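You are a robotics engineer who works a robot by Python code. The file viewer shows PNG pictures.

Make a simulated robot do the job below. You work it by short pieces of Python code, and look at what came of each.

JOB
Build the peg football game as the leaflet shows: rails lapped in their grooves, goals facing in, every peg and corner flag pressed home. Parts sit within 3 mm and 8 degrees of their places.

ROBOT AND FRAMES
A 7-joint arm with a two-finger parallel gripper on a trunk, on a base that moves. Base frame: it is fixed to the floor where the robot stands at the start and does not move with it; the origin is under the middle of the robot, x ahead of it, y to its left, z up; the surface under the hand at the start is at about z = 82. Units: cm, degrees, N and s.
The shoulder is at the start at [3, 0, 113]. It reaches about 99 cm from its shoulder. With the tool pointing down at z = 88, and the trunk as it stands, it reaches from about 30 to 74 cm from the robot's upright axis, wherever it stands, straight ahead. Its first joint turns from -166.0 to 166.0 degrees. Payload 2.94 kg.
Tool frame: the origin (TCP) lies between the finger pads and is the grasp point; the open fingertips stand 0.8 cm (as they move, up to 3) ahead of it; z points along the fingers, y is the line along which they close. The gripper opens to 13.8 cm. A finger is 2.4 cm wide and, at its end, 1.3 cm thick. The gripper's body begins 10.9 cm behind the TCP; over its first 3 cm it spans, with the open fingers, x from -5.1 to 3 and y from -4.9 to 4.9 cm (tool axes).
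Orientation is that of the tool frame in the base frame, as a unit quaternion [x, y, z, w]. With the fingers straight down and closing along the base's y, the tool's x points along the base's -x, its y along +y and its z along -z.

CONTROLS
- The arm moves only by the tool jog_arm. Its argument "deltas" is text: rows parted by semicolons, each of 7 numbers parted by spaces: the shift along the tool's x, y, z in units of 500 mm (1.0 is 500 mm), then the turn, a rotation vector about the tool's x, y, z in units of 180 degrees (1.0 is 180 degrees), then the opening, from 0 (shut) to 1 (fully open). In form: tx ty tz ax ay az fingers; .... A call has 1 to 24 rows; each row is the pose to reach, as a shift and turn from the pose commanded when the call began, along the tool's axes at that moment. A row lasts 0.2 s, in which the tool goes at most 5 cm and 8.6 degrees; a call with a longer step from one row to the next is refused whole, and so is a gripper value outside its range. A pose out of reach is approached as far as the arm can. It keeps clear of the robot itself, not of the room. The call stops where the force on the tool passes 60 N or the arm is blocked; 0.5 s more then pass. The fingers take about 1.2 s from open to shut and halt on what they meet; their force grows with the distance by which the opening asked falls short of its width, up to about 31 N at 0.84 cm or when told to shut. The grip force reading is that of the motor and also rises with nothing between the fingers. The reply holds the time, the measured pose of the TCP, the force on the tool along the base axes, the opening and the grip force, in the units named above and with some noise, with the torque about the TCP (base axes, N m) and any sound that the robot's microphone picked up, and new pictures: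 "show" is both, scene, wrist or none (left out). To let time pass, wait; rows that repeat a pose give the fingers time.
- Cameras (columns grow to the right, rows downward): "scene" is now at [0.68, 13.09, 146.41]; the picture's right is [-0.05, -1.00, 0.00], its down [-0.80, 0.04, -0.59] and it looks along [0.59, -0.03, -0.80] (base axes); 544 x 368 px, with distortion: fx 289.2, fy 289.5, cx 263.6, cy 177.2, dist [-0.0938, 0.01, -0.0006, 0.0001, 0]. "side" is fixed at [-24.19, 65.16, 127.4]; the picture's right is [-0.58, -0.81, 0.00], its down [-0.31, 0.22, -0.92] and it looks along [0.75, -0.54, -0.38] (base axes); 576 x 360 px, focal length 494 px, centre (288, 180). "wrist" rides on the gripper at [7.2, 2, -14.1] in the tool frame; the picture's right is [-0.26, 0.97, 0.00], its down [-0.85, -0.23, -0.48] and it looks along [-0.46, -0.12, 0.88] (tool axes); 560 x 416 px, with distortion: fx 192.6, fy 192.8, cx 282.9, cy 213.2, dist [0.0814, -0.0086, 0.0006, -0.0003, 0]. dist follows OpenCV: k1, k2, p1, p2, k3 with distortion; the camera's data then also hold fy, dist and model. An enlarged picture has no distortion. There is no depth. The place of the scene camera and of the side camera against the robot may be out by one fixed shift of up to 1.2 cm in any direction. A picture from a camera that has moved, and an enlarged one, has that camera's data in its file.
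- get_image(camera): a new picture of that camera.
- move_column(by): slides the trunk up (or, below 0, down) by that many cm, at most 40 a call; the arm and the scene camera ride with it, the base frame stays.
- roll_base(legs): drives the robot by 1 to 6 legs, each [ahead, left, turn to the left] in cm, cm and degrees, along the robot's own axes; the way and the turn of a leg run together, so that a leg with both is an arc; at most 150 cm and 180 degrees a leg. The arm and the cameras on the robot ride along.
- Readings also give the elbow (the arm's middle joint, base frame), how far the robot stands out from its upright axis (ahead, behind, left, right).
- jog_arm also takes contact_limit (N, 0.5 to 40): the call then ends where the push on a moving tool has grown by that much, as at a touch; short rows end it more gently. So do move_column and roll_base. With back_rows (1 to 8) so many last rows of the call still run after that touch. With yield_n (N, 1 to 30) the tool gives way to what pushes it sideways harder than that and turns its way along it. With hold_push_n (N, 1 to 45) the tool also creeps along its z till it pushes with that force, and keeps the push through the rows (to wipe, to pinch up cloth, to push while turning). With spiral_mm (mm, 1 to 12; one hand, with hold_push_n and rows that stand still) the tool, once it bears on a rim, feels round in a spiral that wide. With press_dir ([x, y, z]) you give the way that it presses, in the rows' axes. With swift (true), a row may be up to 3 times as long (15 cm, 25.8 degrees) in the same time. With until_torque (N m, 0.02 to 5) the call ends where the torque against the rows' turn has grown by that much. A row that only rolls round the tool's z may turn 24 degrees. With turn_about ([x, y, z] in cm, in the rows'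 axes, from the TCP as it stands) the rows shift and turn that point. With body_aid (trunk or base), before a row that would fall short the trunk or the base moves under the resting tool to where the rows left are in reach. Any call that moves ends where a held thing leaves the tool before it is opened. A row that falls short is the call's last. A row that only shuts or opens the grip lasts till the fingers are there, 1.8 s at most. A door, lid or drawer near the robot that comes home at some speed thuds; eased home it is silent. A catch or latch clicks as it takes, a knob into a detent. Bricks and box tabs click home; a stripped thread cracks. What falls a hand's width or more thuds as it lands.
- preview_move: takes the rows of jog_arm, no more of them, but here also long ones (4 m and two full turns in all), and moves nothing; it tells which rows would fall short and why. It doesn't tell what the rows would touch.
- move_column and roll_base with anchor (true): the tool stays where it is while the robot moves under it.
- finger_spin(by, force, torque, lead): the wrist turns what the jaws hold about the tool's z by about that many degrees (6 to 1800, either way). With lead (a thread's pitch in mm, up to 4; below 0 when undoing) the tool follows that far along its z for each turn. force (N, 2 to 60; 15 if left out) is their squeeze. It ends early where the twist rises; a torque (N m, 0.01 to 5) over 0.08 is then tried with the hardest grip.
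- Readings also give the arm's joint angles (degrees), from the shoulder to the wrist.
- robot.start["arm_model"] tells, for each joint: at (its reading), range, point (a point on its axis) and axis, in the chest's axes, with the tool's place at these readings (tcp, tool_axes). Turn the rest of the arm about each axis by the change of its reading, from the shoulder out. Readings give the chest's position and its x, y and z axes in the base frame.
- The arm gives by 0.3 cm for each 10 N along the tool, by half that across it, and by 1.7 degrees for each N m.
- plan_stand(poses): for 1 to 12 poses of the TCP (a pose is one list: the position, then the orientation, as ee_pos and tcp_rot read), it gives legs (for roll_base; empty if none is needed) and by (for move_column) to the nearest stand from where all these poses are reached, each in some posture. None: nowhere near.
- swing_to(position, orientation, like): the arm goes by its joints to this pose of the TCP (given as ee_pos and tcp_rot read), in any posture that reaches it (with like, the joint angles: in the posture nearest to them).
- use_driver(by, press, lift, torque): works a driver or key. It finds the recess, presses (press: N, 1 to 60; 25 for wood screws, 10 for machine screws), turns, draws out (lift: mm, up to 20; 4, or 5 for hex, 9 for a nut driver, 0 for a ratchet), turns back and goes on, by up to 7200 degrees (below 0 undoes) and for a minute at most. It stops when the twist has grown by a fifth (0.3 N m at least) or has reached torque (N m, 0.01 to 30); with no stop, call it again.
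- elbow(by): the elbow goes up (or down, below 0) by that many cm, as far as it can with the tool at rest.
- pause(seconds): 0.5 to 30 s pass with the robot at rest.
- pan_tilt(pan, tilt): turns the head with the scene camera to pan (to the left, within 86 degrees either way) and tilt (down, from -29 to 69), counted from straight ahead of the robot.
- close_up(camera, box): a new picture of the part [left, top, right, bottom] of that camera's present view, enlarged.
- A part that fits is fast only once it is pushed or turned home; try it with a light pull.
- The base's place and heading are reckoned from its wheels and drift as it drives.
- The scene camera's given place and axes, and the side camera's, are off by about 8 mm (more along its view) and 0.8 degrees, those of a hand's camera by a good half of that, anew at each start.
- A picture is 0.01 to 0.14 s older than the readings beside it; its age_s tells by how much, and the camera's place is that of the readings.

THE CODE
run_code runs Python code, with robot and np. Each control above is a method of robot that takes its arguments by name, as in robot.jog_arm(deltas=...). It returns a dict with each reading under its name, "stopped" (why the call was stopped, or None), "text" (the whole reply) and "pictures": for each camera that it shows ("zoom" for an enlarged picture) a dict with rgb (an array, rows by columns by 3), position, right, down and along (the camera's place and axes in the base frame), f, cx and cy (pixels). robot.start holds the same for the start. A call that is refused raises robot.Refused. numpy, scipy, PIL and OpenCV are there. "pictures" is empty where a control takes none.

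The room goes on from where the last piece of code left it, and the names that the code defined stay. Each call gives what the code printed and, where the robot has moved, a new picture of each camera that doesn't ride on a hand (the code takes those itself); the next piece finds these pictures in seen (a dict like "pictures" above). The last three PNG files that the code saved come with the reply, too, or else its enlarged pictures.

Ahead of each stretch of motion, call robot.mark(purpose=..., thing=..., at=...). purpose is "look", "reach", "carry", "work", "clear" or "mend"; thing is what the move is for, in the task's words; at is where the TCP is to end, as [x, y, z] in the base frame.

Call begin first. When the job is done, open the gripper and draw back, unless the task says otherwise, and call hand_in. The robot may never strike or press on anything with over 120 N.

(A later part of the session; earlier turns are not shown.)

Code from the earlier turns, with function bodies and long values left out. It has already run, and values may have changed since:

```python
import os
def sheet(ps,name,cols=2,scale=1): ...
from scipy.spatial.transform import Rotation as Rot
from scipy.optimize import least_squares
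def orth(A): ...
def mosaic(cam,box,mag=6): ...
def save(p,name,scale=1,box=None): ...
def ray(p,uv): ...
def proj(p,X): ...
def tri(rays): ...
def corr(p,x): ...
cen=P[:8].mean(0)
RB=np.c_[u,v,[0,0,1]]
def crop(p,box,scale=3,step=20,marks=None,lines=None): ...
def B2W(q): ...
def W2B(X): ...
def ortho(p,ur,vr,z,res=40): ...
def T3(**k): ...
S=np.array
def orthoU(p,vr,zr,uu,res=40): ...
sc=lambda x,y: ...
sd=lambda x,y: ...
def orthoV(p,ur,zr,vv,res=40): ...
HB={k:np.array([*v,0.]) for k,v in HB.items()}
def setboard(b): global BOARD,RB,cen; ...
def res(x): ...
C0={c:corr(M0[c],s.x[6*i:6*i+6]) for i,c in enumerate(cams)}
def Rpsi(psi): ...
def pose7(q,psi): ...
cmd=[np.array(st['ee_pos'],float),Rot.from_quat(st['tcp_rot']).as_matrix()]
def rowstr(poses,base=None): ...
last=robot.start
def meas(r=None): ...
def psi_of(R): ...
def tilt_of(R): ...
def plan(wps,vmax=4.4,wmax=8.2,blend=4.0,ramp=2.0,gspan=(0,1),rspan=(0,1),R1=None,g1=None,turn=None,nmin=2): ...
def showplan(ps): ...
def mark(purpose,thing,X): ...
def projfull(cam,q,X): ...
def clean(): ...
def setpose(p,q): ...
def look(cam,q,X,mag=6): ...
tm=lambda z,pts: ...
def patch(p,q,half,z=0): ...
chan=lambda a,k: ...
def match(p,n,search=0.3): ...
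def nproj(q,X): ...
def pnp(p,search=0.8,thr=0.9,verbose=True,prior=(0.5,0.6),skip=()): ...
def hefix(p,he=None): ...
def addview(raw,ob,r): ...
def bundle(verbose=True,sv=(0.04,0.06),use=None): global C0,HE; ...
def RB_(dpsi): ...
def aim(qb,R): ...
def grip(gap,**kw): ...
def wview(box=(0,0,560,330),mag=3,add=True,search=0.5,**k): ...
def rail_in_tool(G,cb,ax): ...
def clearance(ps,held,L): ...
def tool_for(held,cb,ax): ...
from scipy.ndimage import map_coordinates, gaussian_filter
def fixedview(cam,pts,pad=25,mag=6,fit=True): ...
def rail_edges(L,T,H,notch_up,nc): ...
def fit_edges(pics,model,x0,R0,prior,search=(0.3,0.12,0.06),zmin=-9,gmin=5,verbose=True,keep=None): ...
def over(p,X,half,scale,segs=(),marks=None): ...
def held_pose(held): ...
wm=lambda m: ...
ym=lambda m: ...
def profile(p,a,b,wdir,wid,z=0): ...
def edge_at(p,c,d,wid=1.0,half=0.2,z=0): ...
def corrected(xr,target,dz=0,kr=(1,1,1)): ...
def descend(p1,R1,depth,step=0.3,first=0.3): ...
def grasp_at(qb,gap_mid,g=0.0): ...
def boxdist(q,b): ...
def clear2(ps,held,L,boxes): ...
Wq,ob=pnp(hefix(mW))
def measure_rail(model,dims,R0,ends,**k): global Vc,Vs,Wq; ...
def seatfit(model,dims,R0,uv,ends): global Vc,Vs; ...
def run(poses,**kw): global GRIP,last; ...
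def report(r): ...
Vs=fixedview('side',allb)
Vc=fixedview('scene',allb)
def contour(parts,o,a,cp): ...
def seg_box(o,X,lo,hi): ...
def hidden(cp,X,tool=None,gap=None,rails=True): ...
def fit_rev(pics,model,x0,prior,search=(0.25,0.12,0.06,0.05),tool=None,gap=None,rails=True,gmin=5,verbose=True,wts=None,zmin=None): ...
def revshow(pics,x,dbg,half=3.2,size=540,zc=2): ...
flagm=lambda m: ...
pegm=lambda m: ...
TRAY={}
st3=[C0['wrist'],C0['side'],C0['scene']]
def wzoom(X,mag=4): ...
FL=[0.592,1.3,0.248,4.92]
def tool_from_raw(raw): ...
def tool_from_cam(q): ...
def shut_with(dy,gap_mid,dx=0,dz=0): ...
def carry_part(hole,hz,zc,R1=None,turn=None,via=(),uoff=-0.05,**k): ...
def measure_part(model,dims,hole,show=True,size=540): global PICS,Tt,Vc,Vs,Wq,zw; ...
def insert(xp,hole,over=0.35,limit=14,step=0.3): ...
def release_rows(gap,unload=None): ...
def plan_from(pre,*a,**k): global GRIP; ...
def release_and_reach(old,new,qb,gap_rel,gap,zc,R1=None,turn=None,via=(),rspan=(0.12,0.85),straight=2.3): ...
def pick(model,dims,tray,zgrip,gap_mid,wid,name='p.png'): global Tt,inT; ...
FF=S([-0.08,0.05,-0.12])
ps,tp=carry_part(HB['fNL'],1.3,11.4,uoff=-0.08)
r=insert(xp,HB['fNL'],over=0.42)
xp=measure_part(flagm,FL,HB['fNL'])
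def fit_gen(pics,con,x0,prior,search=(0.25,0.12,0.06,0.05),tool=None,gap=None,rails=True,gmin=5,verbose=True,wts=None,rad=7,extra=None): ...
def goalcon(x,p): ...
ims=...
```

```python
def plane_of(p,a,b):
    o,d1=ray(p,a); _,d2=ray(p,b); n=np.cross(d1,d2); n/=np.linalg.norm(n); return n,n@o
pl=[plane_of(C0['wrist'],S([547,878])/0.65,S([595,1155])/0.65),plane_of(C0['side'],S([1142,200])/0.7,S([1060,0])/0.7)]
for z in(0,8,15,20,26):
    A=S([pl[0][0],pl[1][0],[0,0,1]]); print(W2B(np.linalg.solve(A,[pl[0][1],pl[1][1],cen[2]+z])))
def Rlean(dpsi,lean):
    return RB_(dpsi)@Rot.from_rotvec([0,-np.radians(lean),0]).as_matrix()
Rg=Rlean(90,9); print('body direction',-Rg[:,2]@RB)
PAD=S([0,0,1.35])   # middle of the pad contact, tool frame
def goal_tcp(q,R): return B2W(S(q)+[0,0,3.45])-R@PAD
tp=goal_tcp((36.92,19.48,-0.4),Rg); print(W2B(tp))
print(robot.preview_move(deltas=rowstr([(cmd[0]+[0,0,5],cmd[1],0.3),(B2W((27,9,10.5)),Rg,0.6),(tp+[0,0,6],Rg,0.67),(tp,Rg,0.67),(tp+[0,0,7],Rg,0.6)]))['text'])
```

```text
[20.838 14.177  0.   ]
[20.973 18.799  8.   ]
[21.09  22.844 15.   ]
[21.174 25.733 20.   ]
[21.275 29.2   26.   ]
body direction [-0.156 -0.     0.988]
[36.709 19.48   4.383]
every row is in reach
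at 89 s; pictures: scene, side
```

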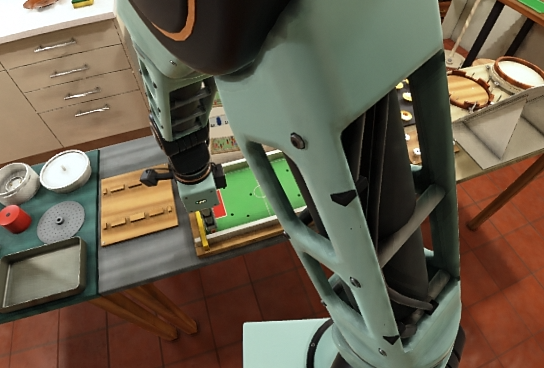

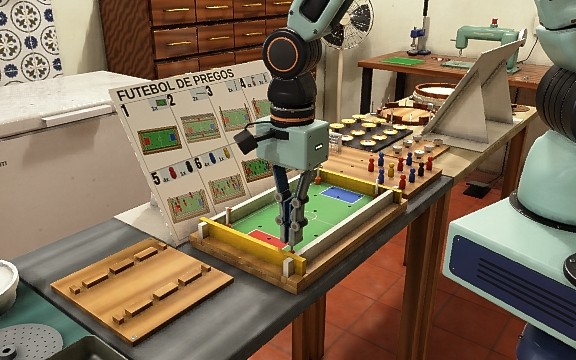

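```python
r=release_and_reach('fourth corner flag','goal for the blue end',W2B(tp)+FF,1.5,9.2,10.3,R1=Rg,via=[(29,8)])
print(r['joint angles'])
GD=[0.42,0.42,4.2,3.82]
mW=mosaic('wrist',[150,60,420,290],4); zw=hefix(mW); Tt=tool_from_cam(zw)
x_,dbg,st=fit_gen([zw],goalcon,[36.92,19.48,-0.4,0,0,0]+GD,[.3,.3,.08,.2,.2,.4,.03,.03,.03,.03],tool=Tt,gap=last['finger_gap'],rails=False,search=(0.25,0.15,0.08,0.05))
print('in tool',Tt[1].T@(B2W(x_[:3]+[0,0,3.45])-Tt[0]))
zs_=look('side',C0['side'],B2W((36.9,19.5,3)))
sheet(revshow([zw],x_,dbg,half=6.5,size=900)+[crop(zs_,[108,0,468,360],900/360,0)],'a.png',2)
```

```text
t 89.6 stop None | B [-14.15  -7.07   5.6 ] psi 105.85 tilt [-0.02 -0.16] | cmdB [-14.2   -7.05   5.61] psi 105.87 | F [ 0.7  0.1 -0.2] M [-0.   -0.01  0.  ] gap 1.49 gf 0.2
t 93.8 stop None | B [36.73 19.48  4.38] psi 105.82 tilt [9.02 0.05] | cmdB [36.63 19.53  4.26] psi 105.87 | F [-0.   0.9 -0.4] M [ 0.02 -0.02 -0.01] gap 9.17 gf 0.0
[4.2, 69.8, -21.4, 38.6, 12.9, 69.0, 58.7]
fit [36.834 19.388 -0.421  0.16   0.01   0.045  0.451  0.444  4.196  3.876] [(107, 94)]
in tool [ 0.122 -0.175  1.391]
at 94 s; pictures: scene, side, a.png
```

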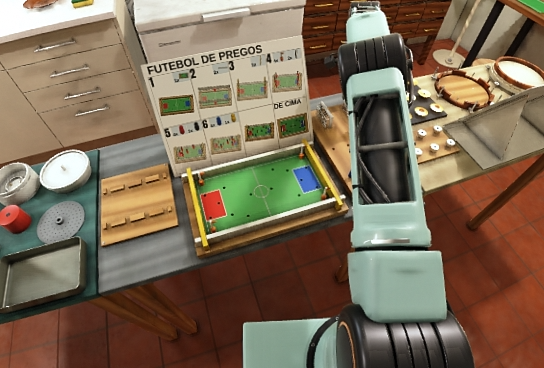

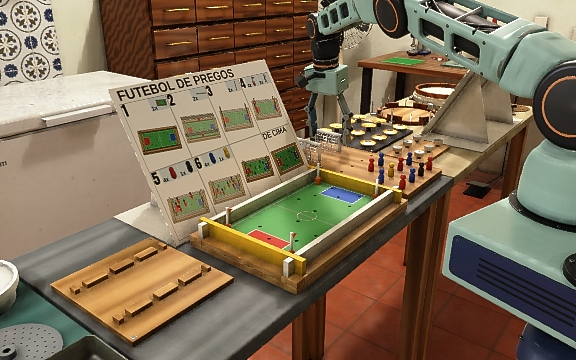

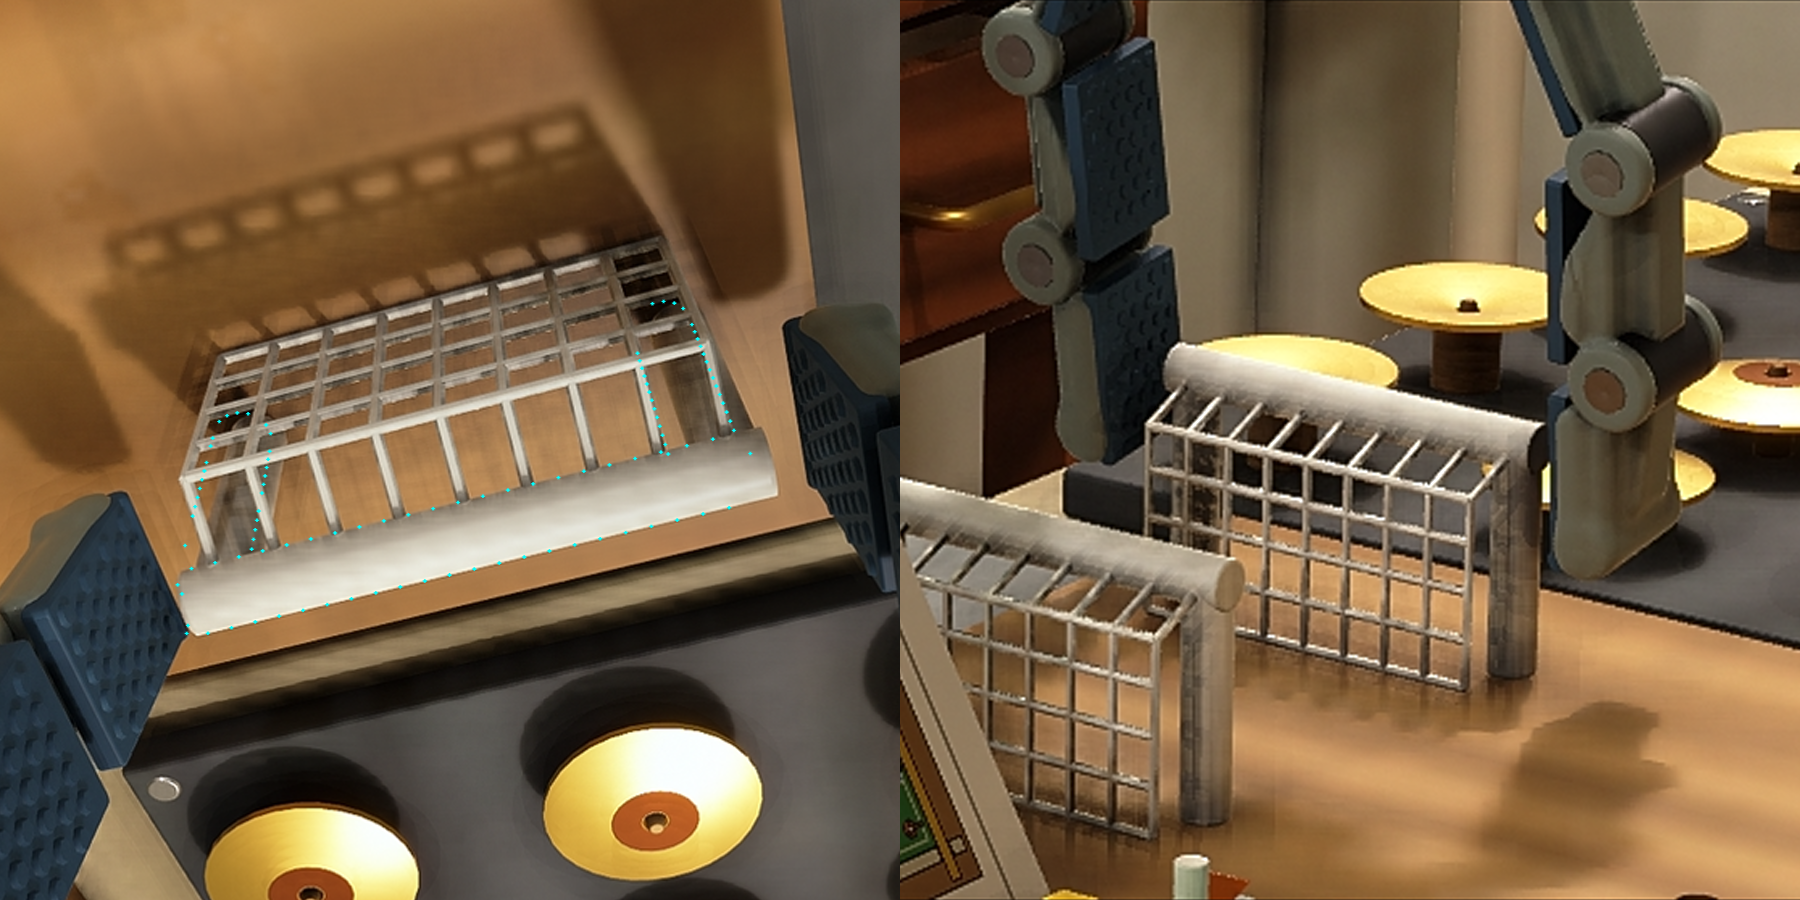

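```python
save(ortho(zw,(33,40),(14,25),3.8,100),'a.png')
print('tool',W2B(Tt[0]))
a_=edge_at(zw,(36.85,19.45-3.85),(0,1),0.15,0.3,3.8); b_=edge_at(zw,(36.85,19.45+3.85),(0,1),0.15,0.3,3.8); print(a_,b_,(a_+b_)/2,b_-a_)
```

```text
tool [36.735 19.559  4.422]
15.575 23.545 19.560000000000002 7.970000000000002
at 94 s; pictures: a.png
```

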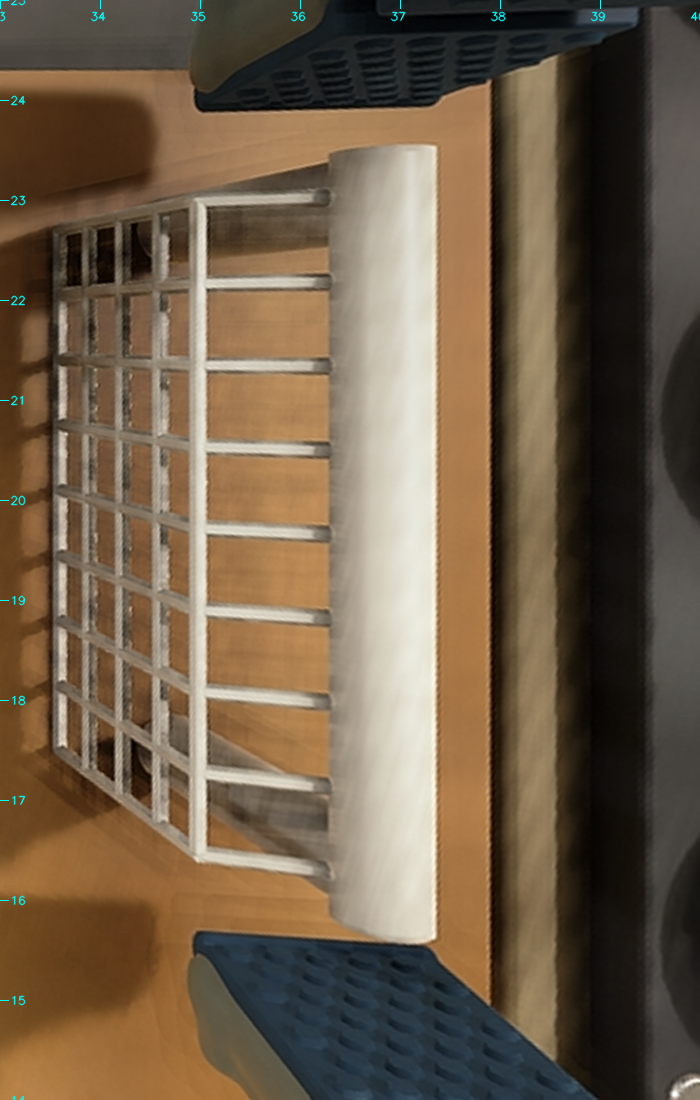

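```python
zw_before=zw
r=shut_with(0.08,8.4)
for nm,rs in dict(near_top=[ray(C0['side'],(1782,85.5)),ray(C0['scene'],(1644,223))],far_top=[ray(C0['side'],(1653.5,55.5)),ray(C0['scene'],(1581.5,143))],near_bot=[ray(C0['side'],(1779.5,160.5)),ray(C0['scene'],(1629,273.5))]).items():
    X,e=tri(rs); print(nm,W2B(X)-[36.93,19.48,-0.4],np.round(e,2))
def goalcon(x,p,face=1):
    """x[6:]: post r, bar r, bar height, bar half length, net depth, net top, net bottom, wire r"""
    Rm=RB@Rot.from_rotvec(np.radians(x[3:6])).as_matrix()@np.diag([face,face,1]); o=B2W(x[:3]); rp,rb,hb,lb,dn,ht,h0,rw=x[6:14]; out=[]; cp=p['position']
    L=lambda q:o+Rm@S(q,float)
    for k,sg in enumerate((-1,1)):
        P,T,I=contour([('side',0.1,3.5,rp,rp,14),('rim',0,rp,65,7)],L([0,sg*3.4,0]),Rm[:,2],cp); out.append((P,T,I+2*k))
    P,T,I=contour([('side',-lb+0.3,lb-0.3,rb,rb,22)],L([0,0,hb]),Rm[:,1],cp); out.append((P,T,I+4))
    for sg in(-1,1):
        P,T,I=contour([('rim',0,rb,55,9)],L([0,sg*lb,hb]),Rm[:,1],cp); out.append((P,T,I+5))
    for k,z in enumerate(np.linspace(h0,ht,5)):
        P,T,I=contour([('side',-3.4,3.4,rw,rw,8)],L([-dn,0,z]),Rm[:,1],cp); out.append((P,T,I+10+k))
    for k,y in enumerate(np.linspace(-3.4,3.4,9)):
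        P,T,I=contour([('side',h0,ht,rw,rw,4)],L([-dn,y,0]),Rm[:,2],cp); out.append((P,T,I+20+k))
    return tuple(np.concatenate(z) for z in zip(*out))
def goalmask(x,face):
    def f(k,p,X,I):
        Rm=RB@Rot.from_rotvec(np.radians(x[3:6])).as_matrix()@np.diag([face,face,1]); o=B2W(x[:3]); c=(p['position']-o)@Rm; Q=(X-o)@Rm
        h=(I<4)&seg_box(c,Q,S([-1.5,-3.5,0.2]),S([-1.25,3.5,3.8]))
        h|=(I<4)&seg_box(c,Q,S([-1.4,-3.5,3.65]),S([-0.5,3.5,4.1]))
        h|=((I<4)|(I>=10))&seg_box(c,Q,S([-0.42,-3.85,3.8]),S([0.42,3.85,4.62]))
        for sg in(-1,1): h|=(I>=10)&seg_box(c,Q,S([-0.42,sg*3.4-0.42,0]),S([0.42,sg*3.4+0.42,4.2]))
        return h
    return f
```

```text
t 95.2 stop None | B [36.74 19.62  4.43] psi 105.82 tilt [9.02 0.05] | cmdB [36.63 19.61  4.26] psi 105.87 | F [1.2 0.1 0.9] M [-0.01  0.01 -0.01] gap 7.68 gf 29.9
near_top [-1.474 -3.329  3.569] [0.01 0.01]
far_top [-1.463  3.482  3.579] [0.01 0.01]
near_bot [-1.417 -3.338  0.111] [0.01 0.01]
at 95 s; pictures: scene, side
```

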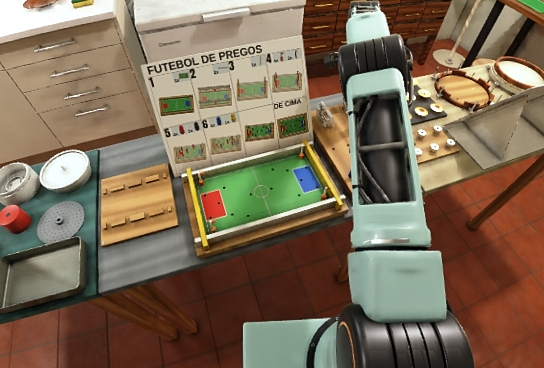

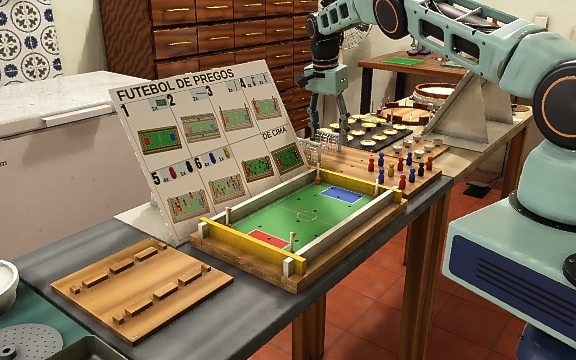

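```python
x0=np.r_[36.92,19.55,-0.4,0,0,0,0.45,0.45,4.2,3.85,1.43,3.58,0.12,0.06]
x_,dbg,_=fit_gen(st3,goalcon,x0,[.2,.2,.02,.05,.05,.2,.05,.05,.1,.1,.1,.1,.1,.02],rails=False,search=(0.08,0.06,0.05,0.05),extra=goalmask(x0,1))
ims=revshow(st3,x_,dbg,half=5); GD=list(x_[6:])
mW=mosaic('wrist',[150,60,420,290],4); zw=hefix(mW); Tt=tool_from_cam(zw)
x0=np.r_[W2B(Tt[0]+Tt[1]@S([0.12,-0.045,1.39]))-[0,0,3.45],0,0,0,GD]; print(x0)
xg,dbg,st=fit_gen([zw],goalcon,x0,[.1,.1,.08,.3,.3,.4]+[.001]*8,tool=Tt,gap=last['finger_gap'],rails=False,search=(0.08,0.06,0.05,0.05),extra=goalmask(x0,1))
sheet(ims+revshow([zw],xg,dbg,half=5.5),'a.png',2,1.4)
inT=Tt[1].T@(B2W(xg[:3])-Tt[0]); inR=Tt[1].T@RB@Rot.from_rotvec(np.radians(xg[3:6])).as_matrix(); print(inT)
```

```text
fit [36.911 19.472 -0.38  -0.104 -0.212  0.107  0.434  0.456  4.183  3.847  1.443  3.562  0.148  0.051] [(243, 174), (237, 180), (244, 171)]
[36.923 19.687 -0.344  0.     0.     0.     0.434  0.456  4.183  3.847  1.443  3.562  0.148  0.051]
fit [36.913 19.7   -0.328 -0.263 -0.462 -0.113  0.434  0.455  4.183  3.847  1.443  3.562  0.149  0.052] [(219, 204)]
[ 0.675 -0.046  4.779]
at 95 s; pictures: a.png
```

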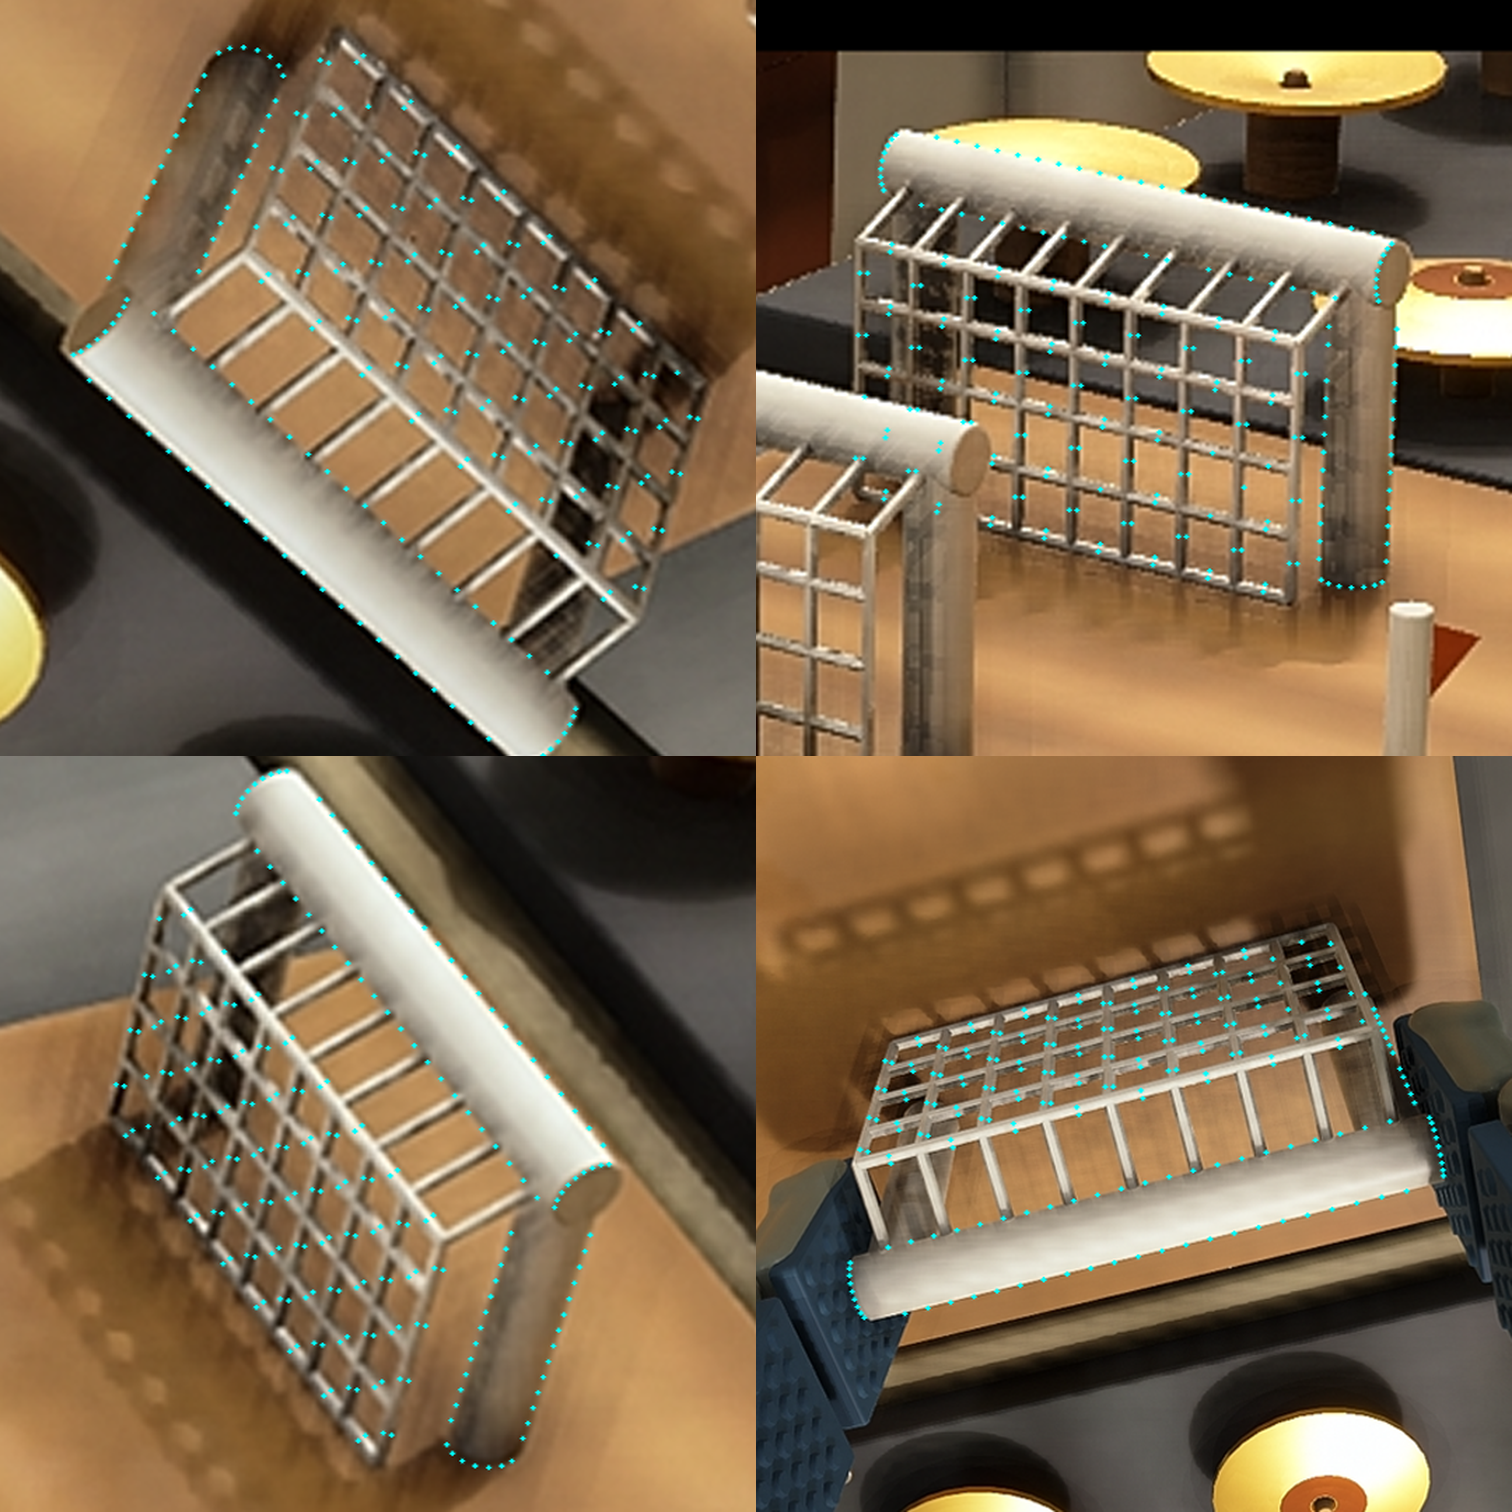

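```python
R1=Rot.from_rotvec([0,0,np.pi]).as_matrix()@cmd[1]; R1=Rot.from_rotvec([0,0,np.radians(0.15)]).as_matrix()@R1
tp=B2W((14.1-0.08,0.03,1.3))-R1@inT; zc=11.3; top=lambda p:S([p[0],p[1],cen[2]+zc])
ps=plan([top(cmd[0]),B2W((31,7,zc)),top(tp),tp],R1=R1,turn=180,vmax=3.0,wmax=12.5,blend=[3.5,8,1.5],rspan=(0.08,0.86),ramp=3)
print(len(ps)); showplan(ps)
print(robot.preview_move(deltas=rowstr(ps))['text'])
```

```text
21
[36.6 19.6  4.7] 105.9 0.0
[36.6 19.6  6.1] 105.9 0.0
[36.6 19.6  8.3] 108.2 0.0
[36.1 18.4 10.7] 120.0 0.0
[35.1 16.3 11.3] 132.5 0.0
[34.2 14.2 11.3] 145.0 0.0
[33.3 12.3 11.3] 157.5 0.0
[32.3 10.6 11.3] 170.0 0.0
[31.1  9.1 11.3] 182.5 0.0
[29.8  7.8 11.3] 195.0 0.0
[28.4  6.6 11.3] 207.5 0.0
[26.8  5.5 11.3] 220.0 0.0
[25.1  4.6 11.3] 232.5 0.0
[23.2  3.8 11.3] 245.0 0.0
[21.1  2.9 11.3] 257.5 0.0
[18.9  2.  11.3] 270.0 0.0
[16.2  0.9 11.3] 282.3 0.0
[14.1 -0.  10.1] 286.0 0.0
[14.1 -0.   7.9] 286.0 0.0
[14.1 -0.   6.6] 286.0 0.0
[14.1 -0.   6.1] 286.0 0.0
would fall short: row 18, 19, 20, 21 (row 18: joint 6, 7 at its end (1 is at the shoulder); short by 0.1 cm and 19.0 degrees; another posture of the arm reaches the last pose; with body_aid the robot looks for a place from which the rows are in reach)
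at 95 s; pictures: scene, side
```

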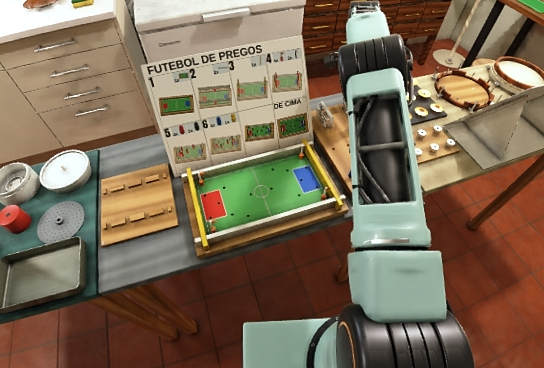

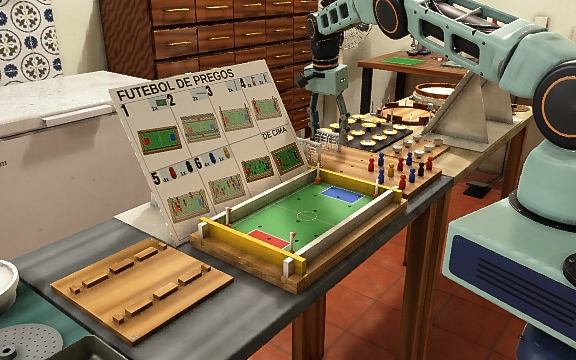

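```python
def rowstr(poses,base=None):
    p0,R0=base if base is not None else cmd; out=[]; prev=np.zeros(3)
    for p,R,g in poses:
        t=R0.T@(np.asarray(p)-p0)/50; a=Rot.from_matrix(R0.T@R).as_rotvec()/np.pi; n=np.linalg.norm(a)
        if n>0.5:
            b=a*(n-2)/n
            if np.linalg.norm(b-prev)<np.linalg.norm(a-prev): a=b
        prev=a
        out.append(' '.join('%.6f'%x for x in (*t,*a))+' %.4f'%min(1,max(0,g)))
    return '; '.join(out)
R1=Rot.from_rotvec([0,0,np.radians(179.97)]).as_matrix()@cmd[1]
tp=B2W((14.1-0.08,0.03,1.3))-R1@inT
ps=plan([top(cmd[0]),B2W((31,7,zc)),top(tp),tp],R1=R1,turn=179.97,vmax=3.0,wmax=12.5,blend=[3.5,8,1.5],rspan=(0.08,0.86),ramp=3)
print(rowstr(ps).split(';')[-5:])
print(robot.preview_move(deltas=rowstr(ps))['text'])
```

```text
[' 0.381550 -0.375102 -0.202918 -0.153233 -0.000000 -0.967474 0.0000', ' 0.426547 -0.392409 -0.185281 -0.156408 -0.000000 -0.987524 0.0000', ' 0.433702 -0.392522 -0.141850 -0.156408 -0.000000 -0.987524 0.0000', ' 0.437823 -0.392522 -0.115830 -0.156408 -0.000000 -0.987524 0.0000', ' 0.439178 -0.392522 -0.107273 -0.156408 -0.000000 -0.987524 0.0000']
every row is in reach
at 95 s; pictures: scene, side
```

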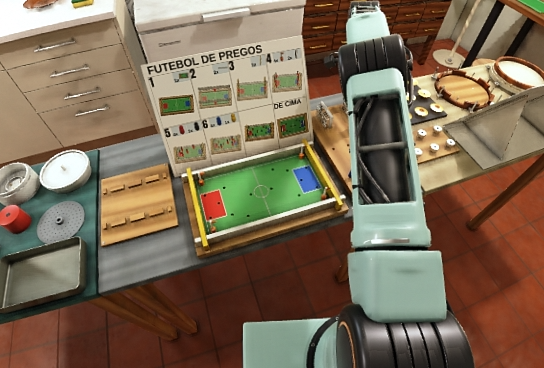

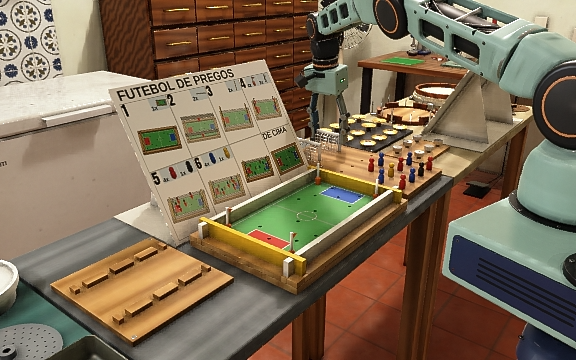

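```python
ps=plan([top(cmd[0]),B2W((31,7,zc)),top(tp),tp],R1=R1,turn=179.97,vmax=2.5,wmax=12.5,blend=[3.2,8,1.2],rspan=(0.08,0.82),ramp=4)
print(len(ps)); showplan(ps[-7:])
assert len(ps)<=24
mark('carry','goal for the blue end',tp-[0,0,1.3])
r=run(ps,swift=True)
def measure_goal(face,show=True):
    global Wq,Vs,Vc,Tt,zw,PICS
    mW=mosaic('wrist',[0,0,560,330],3); Wq,ob=pnp(hefix(mW))
    if len(ob)>=8: addview(mW,ob,last)
    Tt=tool_from_cam(Wq); est=W2B(Tt[0]+Tt[1]@inT); ang=np.degrees(Rot.from_matrix(RB.T@Tt[1]@inR@np.diag([face,face,1])).as_rotvec())
    zw=setpose(mosaic('wrist',[170,80,400,270],5),Wq)
    Vs=look('side',C0['side'],B2W(est+[0,0,1])); Vc=look('scene',C0['scene'],B2W(est+[0,0,1]))
    Vc,_=pnp(Vc,search=0.25,thr=0.85,prior=(0.02,0.04),verbose=False); Vs,_=pnp(Vs,search=0.25,thr=0.85,prior=(0.01,0.02),verbose=False)
    print('by the hand',est,ang,'tool',W2B(Tt[0]))
    PICS=[zw,Vs,Vc]; x0=np.r_[est,ang,GD]
    x_,dbg,st=fit_gen(PICS,lambda x,p:goalcon(x,p,face),x0,[.1,.1,.08,.4,.8,.4]+[.001]*8,tool=Tt,gap=last['finger_gap'],search=(0.08,0.06,0.05,0.05),wts=(0.012,0.02,0.02),extra=goalmask(x0,face))
    if show: sheet(revshow(PICS,x_,dbg,half=5.5,size=800,zc=1.2),'a.png',2)
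    return x_
xg=measure_goal(-1)
```

```text
24
[18.   1.6 11.3] 280.4 0.0
[15.7  0.7 11.3] 285.8 0.0
[14.1 -0.  10.3] 285.8 0.0
[14.1 -0.   8.5] 285.8 0.0
[14.1 -0.   7.2] 285.8 0.0
[14.1 -0.   6.4] 285.8 0.0
[14.1 -0.   6.1] 285.8 0.0
t 100.3 stop None | B [14.07 -0.06  6.04] psi 285.65 tilt [-9.11 -0.11] | cmdB [14.1  -0.02  6.13] psi 285.84 | F [-0.3  0.2  0.6] M [ 0.01 -0.02  0.01] gap 7.68 gf 29.6
pnp n=17 rms 0.015 max 0.025 cm corr [ 0.045  0.024  0.036 -0.114  0.054  0.061]
by the hand [13.994 -0.085  1.392] [ 0.376  0.34  -0.309] tool [14.075 -0.122  6.218]
fit [13.997 -0.085  1.379  0.243  0.48  -0.155  0.436  0.454  4.183  3.847  1.444  3.562  0.148  0.054] [(191, 132), (199, 169), (96, 82)]
at 100 s; pictures: scene, side, a.png
```

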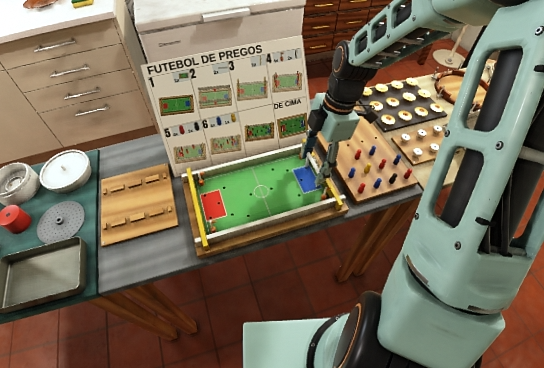

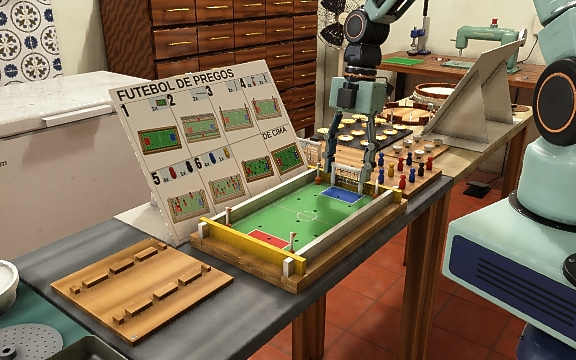

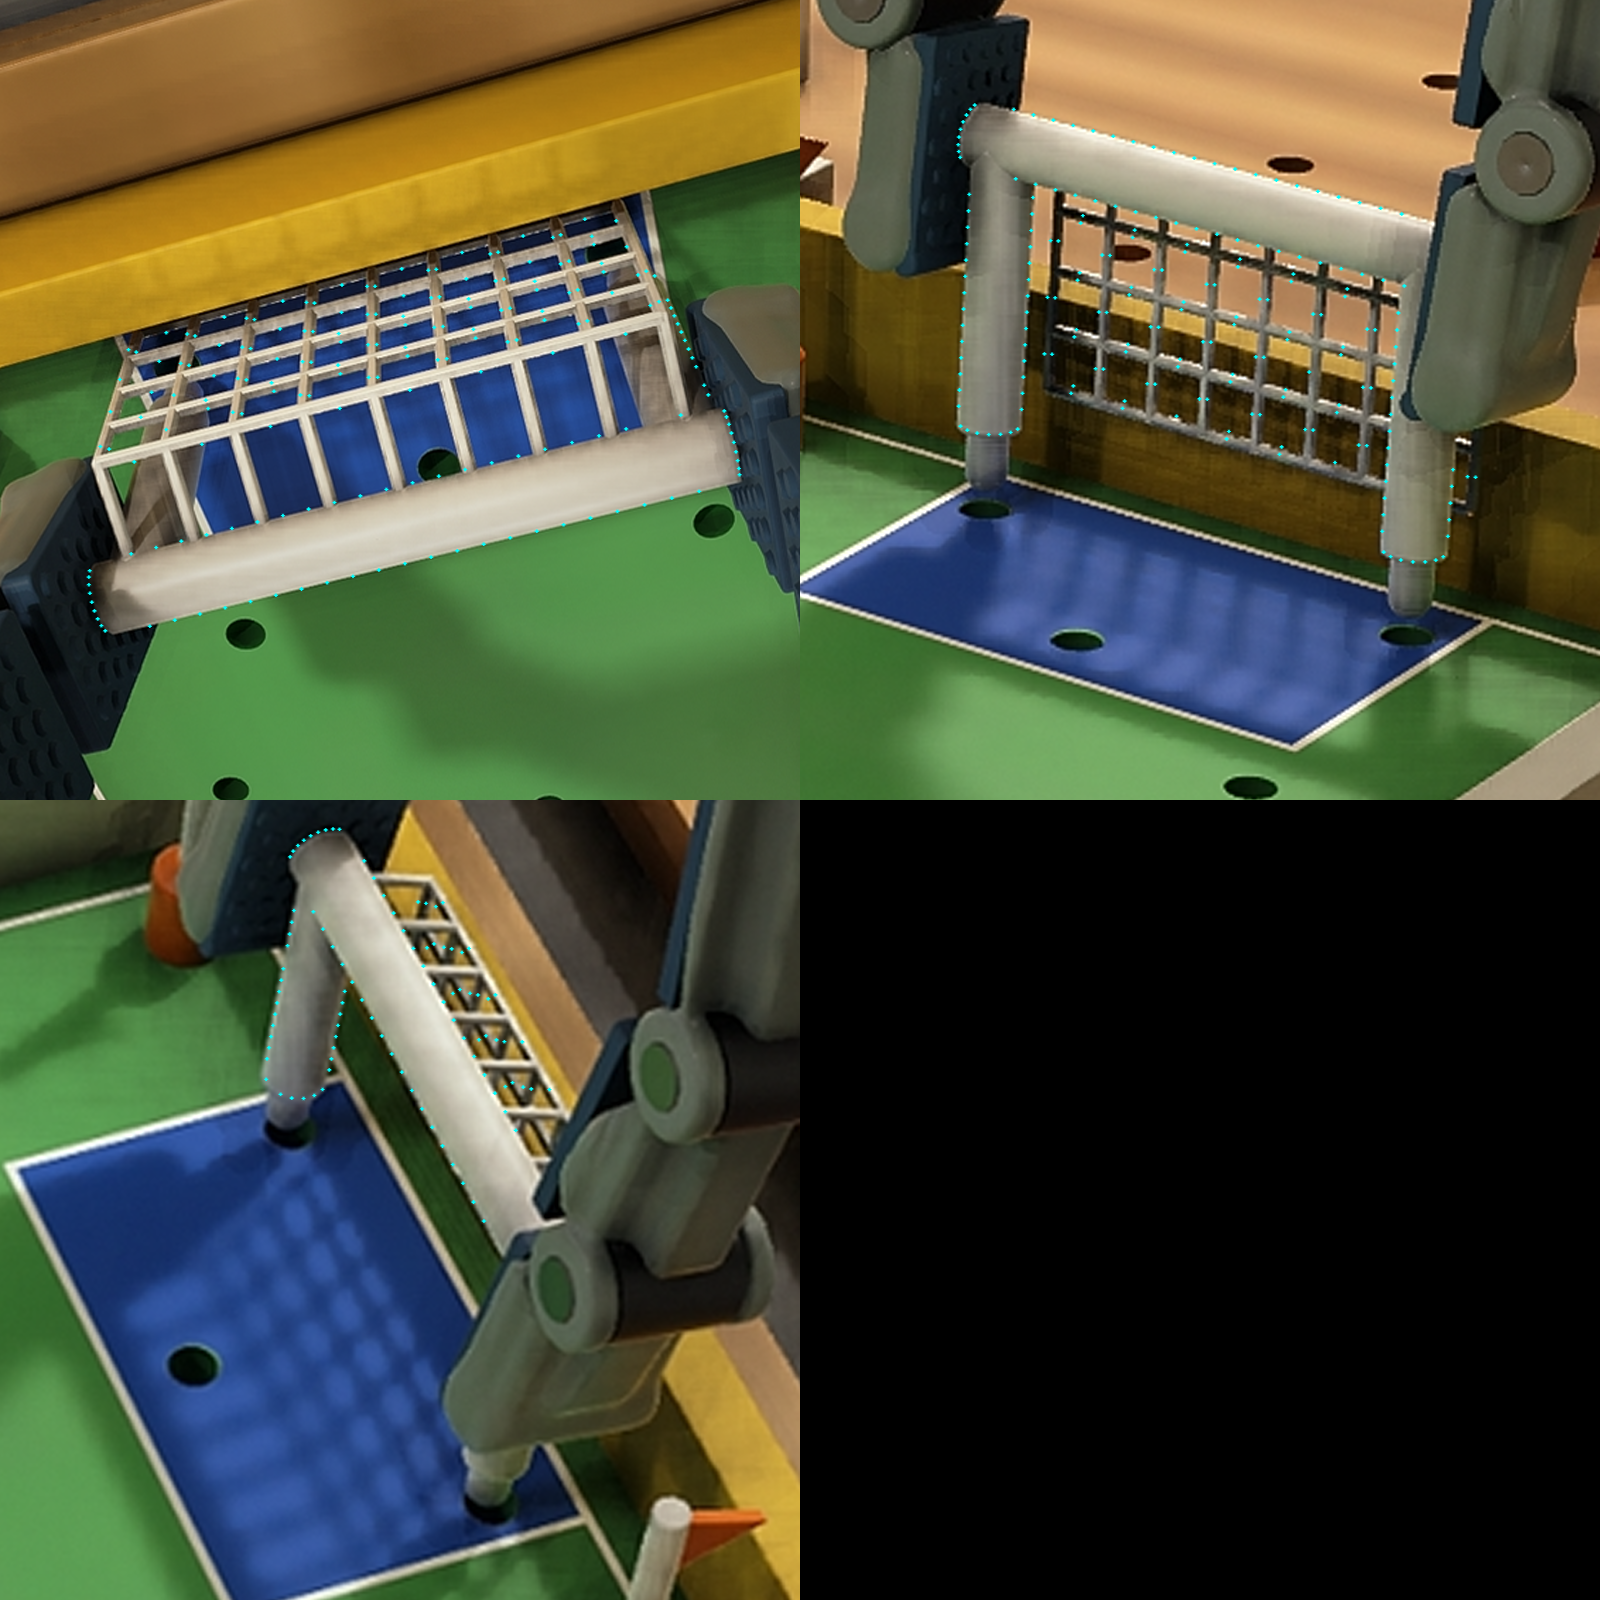

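```python
asrev=lambda xg:np.r_[xg[:3],xg[4],-xg[3]]
mark('work','goal for the blue end',cmd[0]-[0,0,1.35])
r=insert(asrev(xg),(14.1,0),over=0.45,limit=18)
xg=measure_goal(-1)
```

```text
t 101.9 stop None | B [14.31  0.06  4.81] psi 285.65 tilt [-8.95 -0.13] | cmdB [14.21  0.06  4.3 ] psi 285.84 | F [-0.4 -1.3 12.2] M [-0.15 -0.01 -0.03] gap 7.68 gf 30.0
trim [0.11  0.081] sank 1.23 of 1.38
pnp n=19 rms 0.016 max 0.020 cm corr [-0.071 -0.079  0.017 -0.007  0.034 -0.051]
by the hand [14.201  0.041  0.026] [ 0.381  0.299 -0.308] tool [14.279  0.004  4.852]
fit [14.16   0.015  0.017  0.021  0.9   -0.079  0.436  0.454  4.182  3.847  1.443  3.563  0.149  0.051] [(120, 99), (196, 180), (93, 84)]
at 102 s; pictures: scene, side, a.png
```

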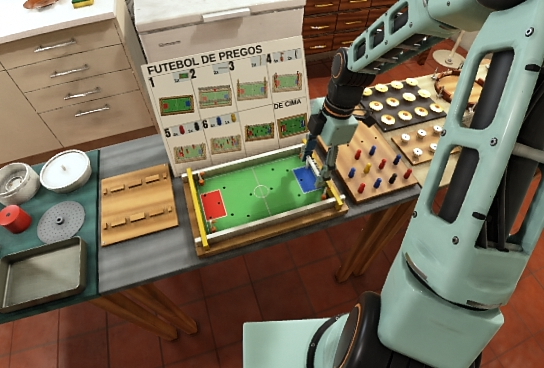

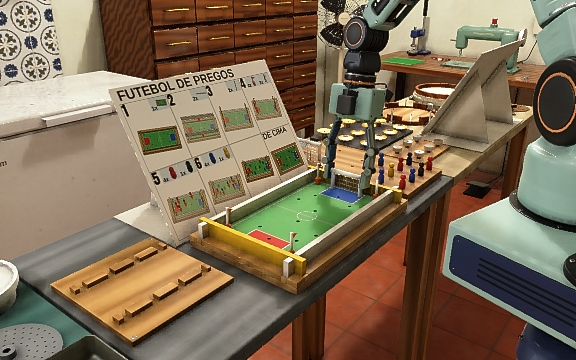

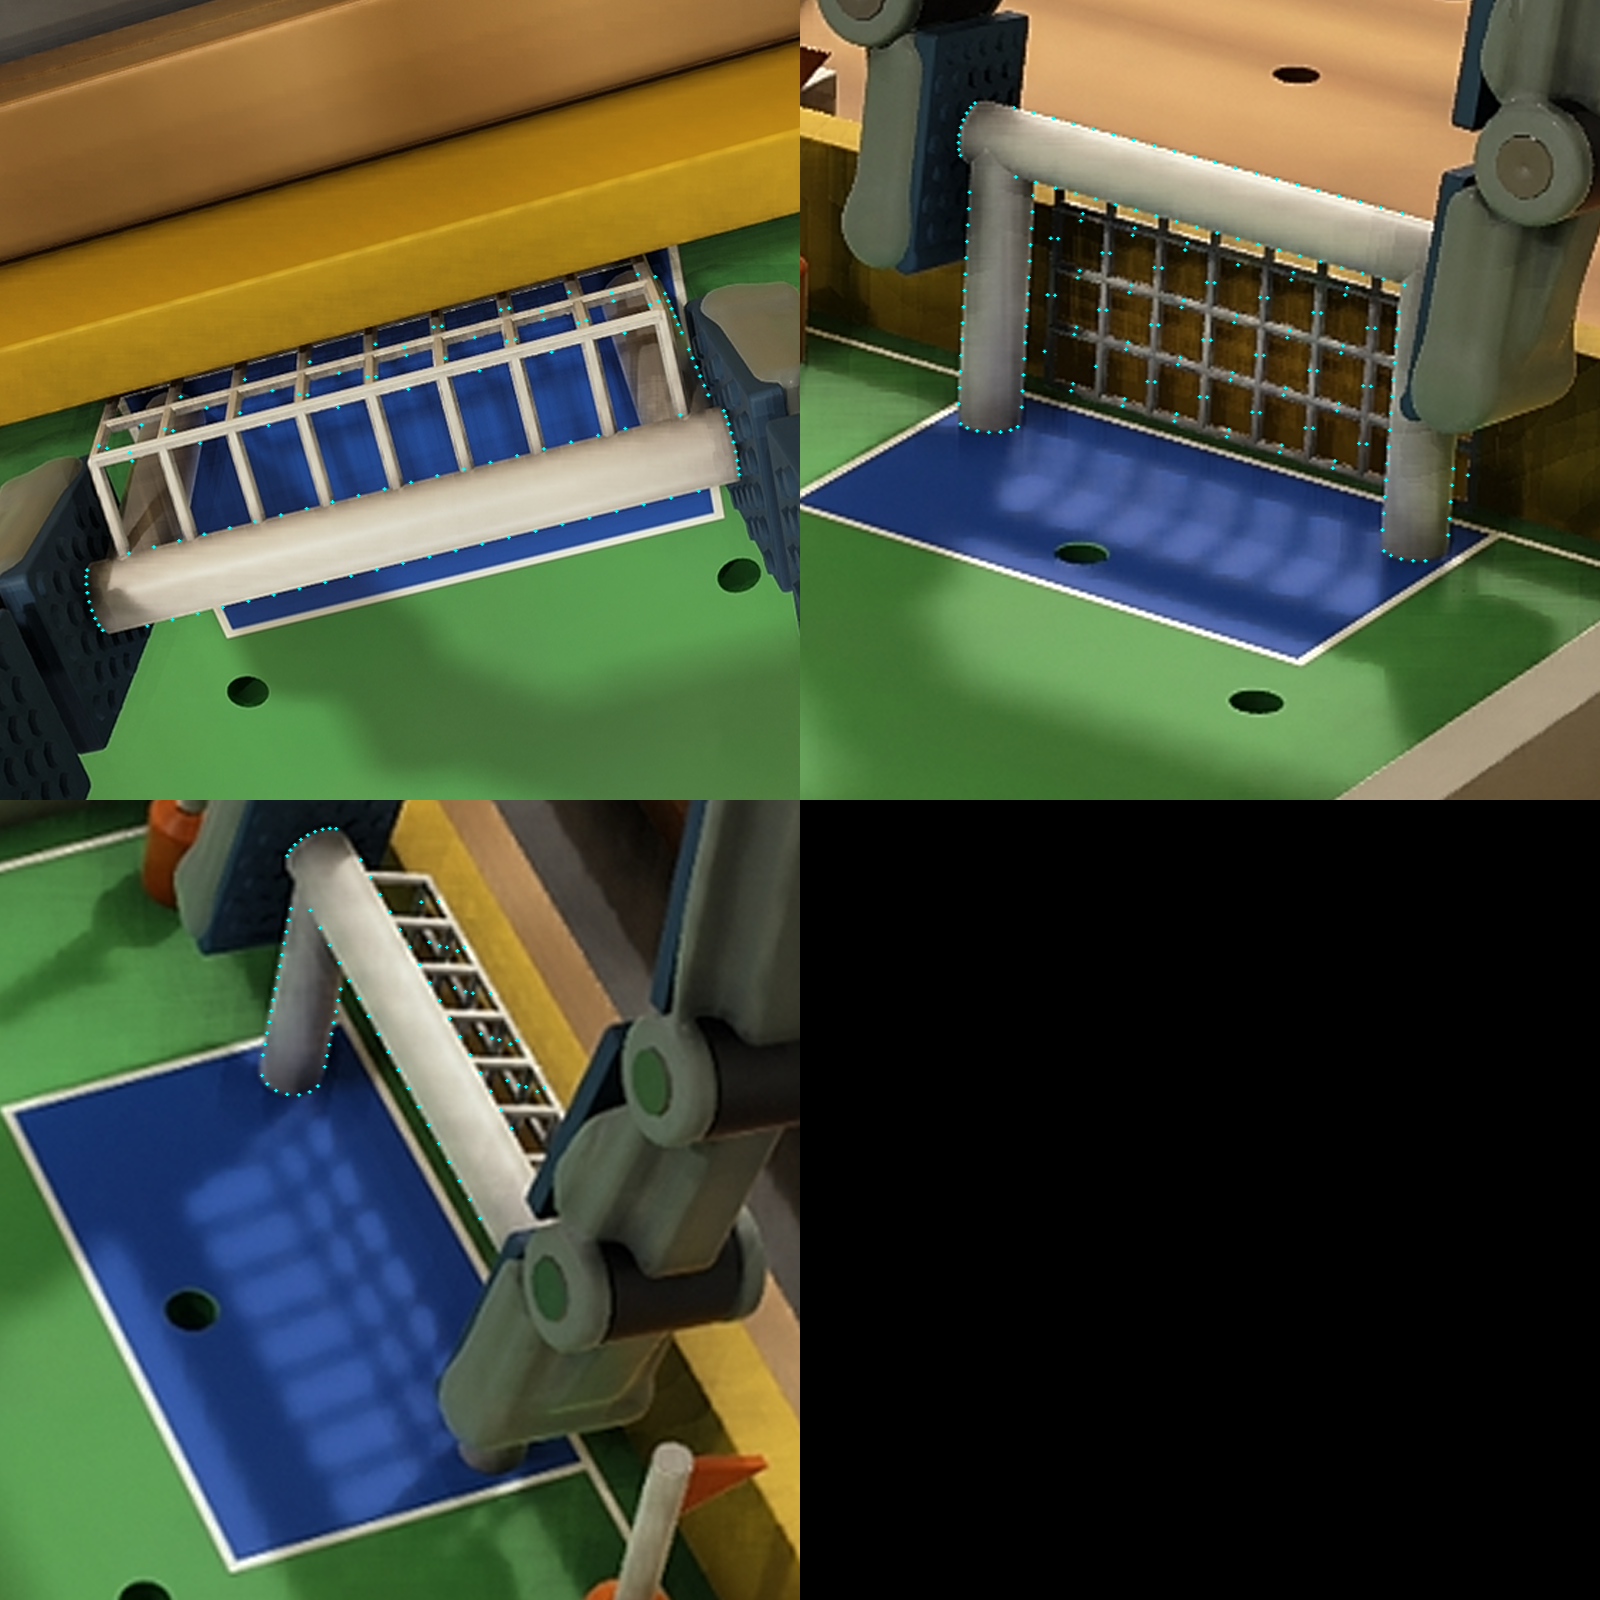

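```python
Rg2=Rlean(270.15,9); tp=goal_tcp((27.42,19.5,-0.4),Rg2)
r=release_and_reach('goal for the blue end','goal for the red end',W2B(tp)+FF+[0.04,0.02,0.03],8.7,9.2,10.5,R1=Rg2,via=[(28,7)],straight=3.2)
def goal_pre(tray,face=1):
    global zw,Tt
    mW=mosaic('wrist',[150,60,420,290],4); zw=hefix(mW); Tt=tool_from_cam(zw); t=W2B(Tt[0]); c=W2B(zw['position'])
    a_=edge_at(zw,(tray[0],tray[1]-3.95),(0,1),0.15,0.35,4.2); b_=edge_at(zw,(tray[0],tray[1]+3.9),(0,1),0.15,0.35,4.2); print('ends',a_,b_,'mid',(a_+b_)/2,'len',b_-a_,'tool',t)
    x0=np.r_[tray[0],(a_+b_)/2,-0.38,0,0,0,GD]
    x_,dbg,st=fit_gen([zw],goalcon,x0,[.2,.05,.08,.2,.2,.4]+[.001]*8,tool=Tt,gap=last['finger_gap'],rails=False,search=(0.15,0.08,0.06,0.05),extra=goalmask(x0,1))
    o=Tt[1].T@(B2W(x_[:3]+[0,0,3.45])-Tt[0]); print('in tool',o)
    sheet(revshow([zw],x_,dbg,half=6.5,size=900),'a.png',1); return x_,o
x_,o=goal_pre((27.42,19.5))
```

```text
t 102.6 stop None | B [14.16 -0.05  4.77] psi 285.65 tilt [-8.95 -0.13] | cmdB [14.21  0.06  4.73] psi 285.84 | F [-0.1  0.7  0.8] M [0.02 0.   0.02] gap 8.66 gf 0.2
t 105.5 stop None | B [27.69 19.54  4.35] psi 285.82 tilt [-8.93  0.02] | cmdB [27.59 19.57  4.29] psi 286.02 | F [-0.7  0.5 -0.3] M [0.03 0.03 0.03] gap 9.15 gf 0.1
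ends 15.822 23.538 mid 19.68 len 7.716000000000001 tool [27.598 19.642  4.345]
fit [27.41  19.679 -0.36   0.113 -0.865 -0.202  0.436  0.455  4.183  3.847  1.443  3.563  0.148  0.051] [(166, 157)]
in tool [ 0.009 -0.037  1.268]
at 105 s; pictures: scene, side, a.png
```

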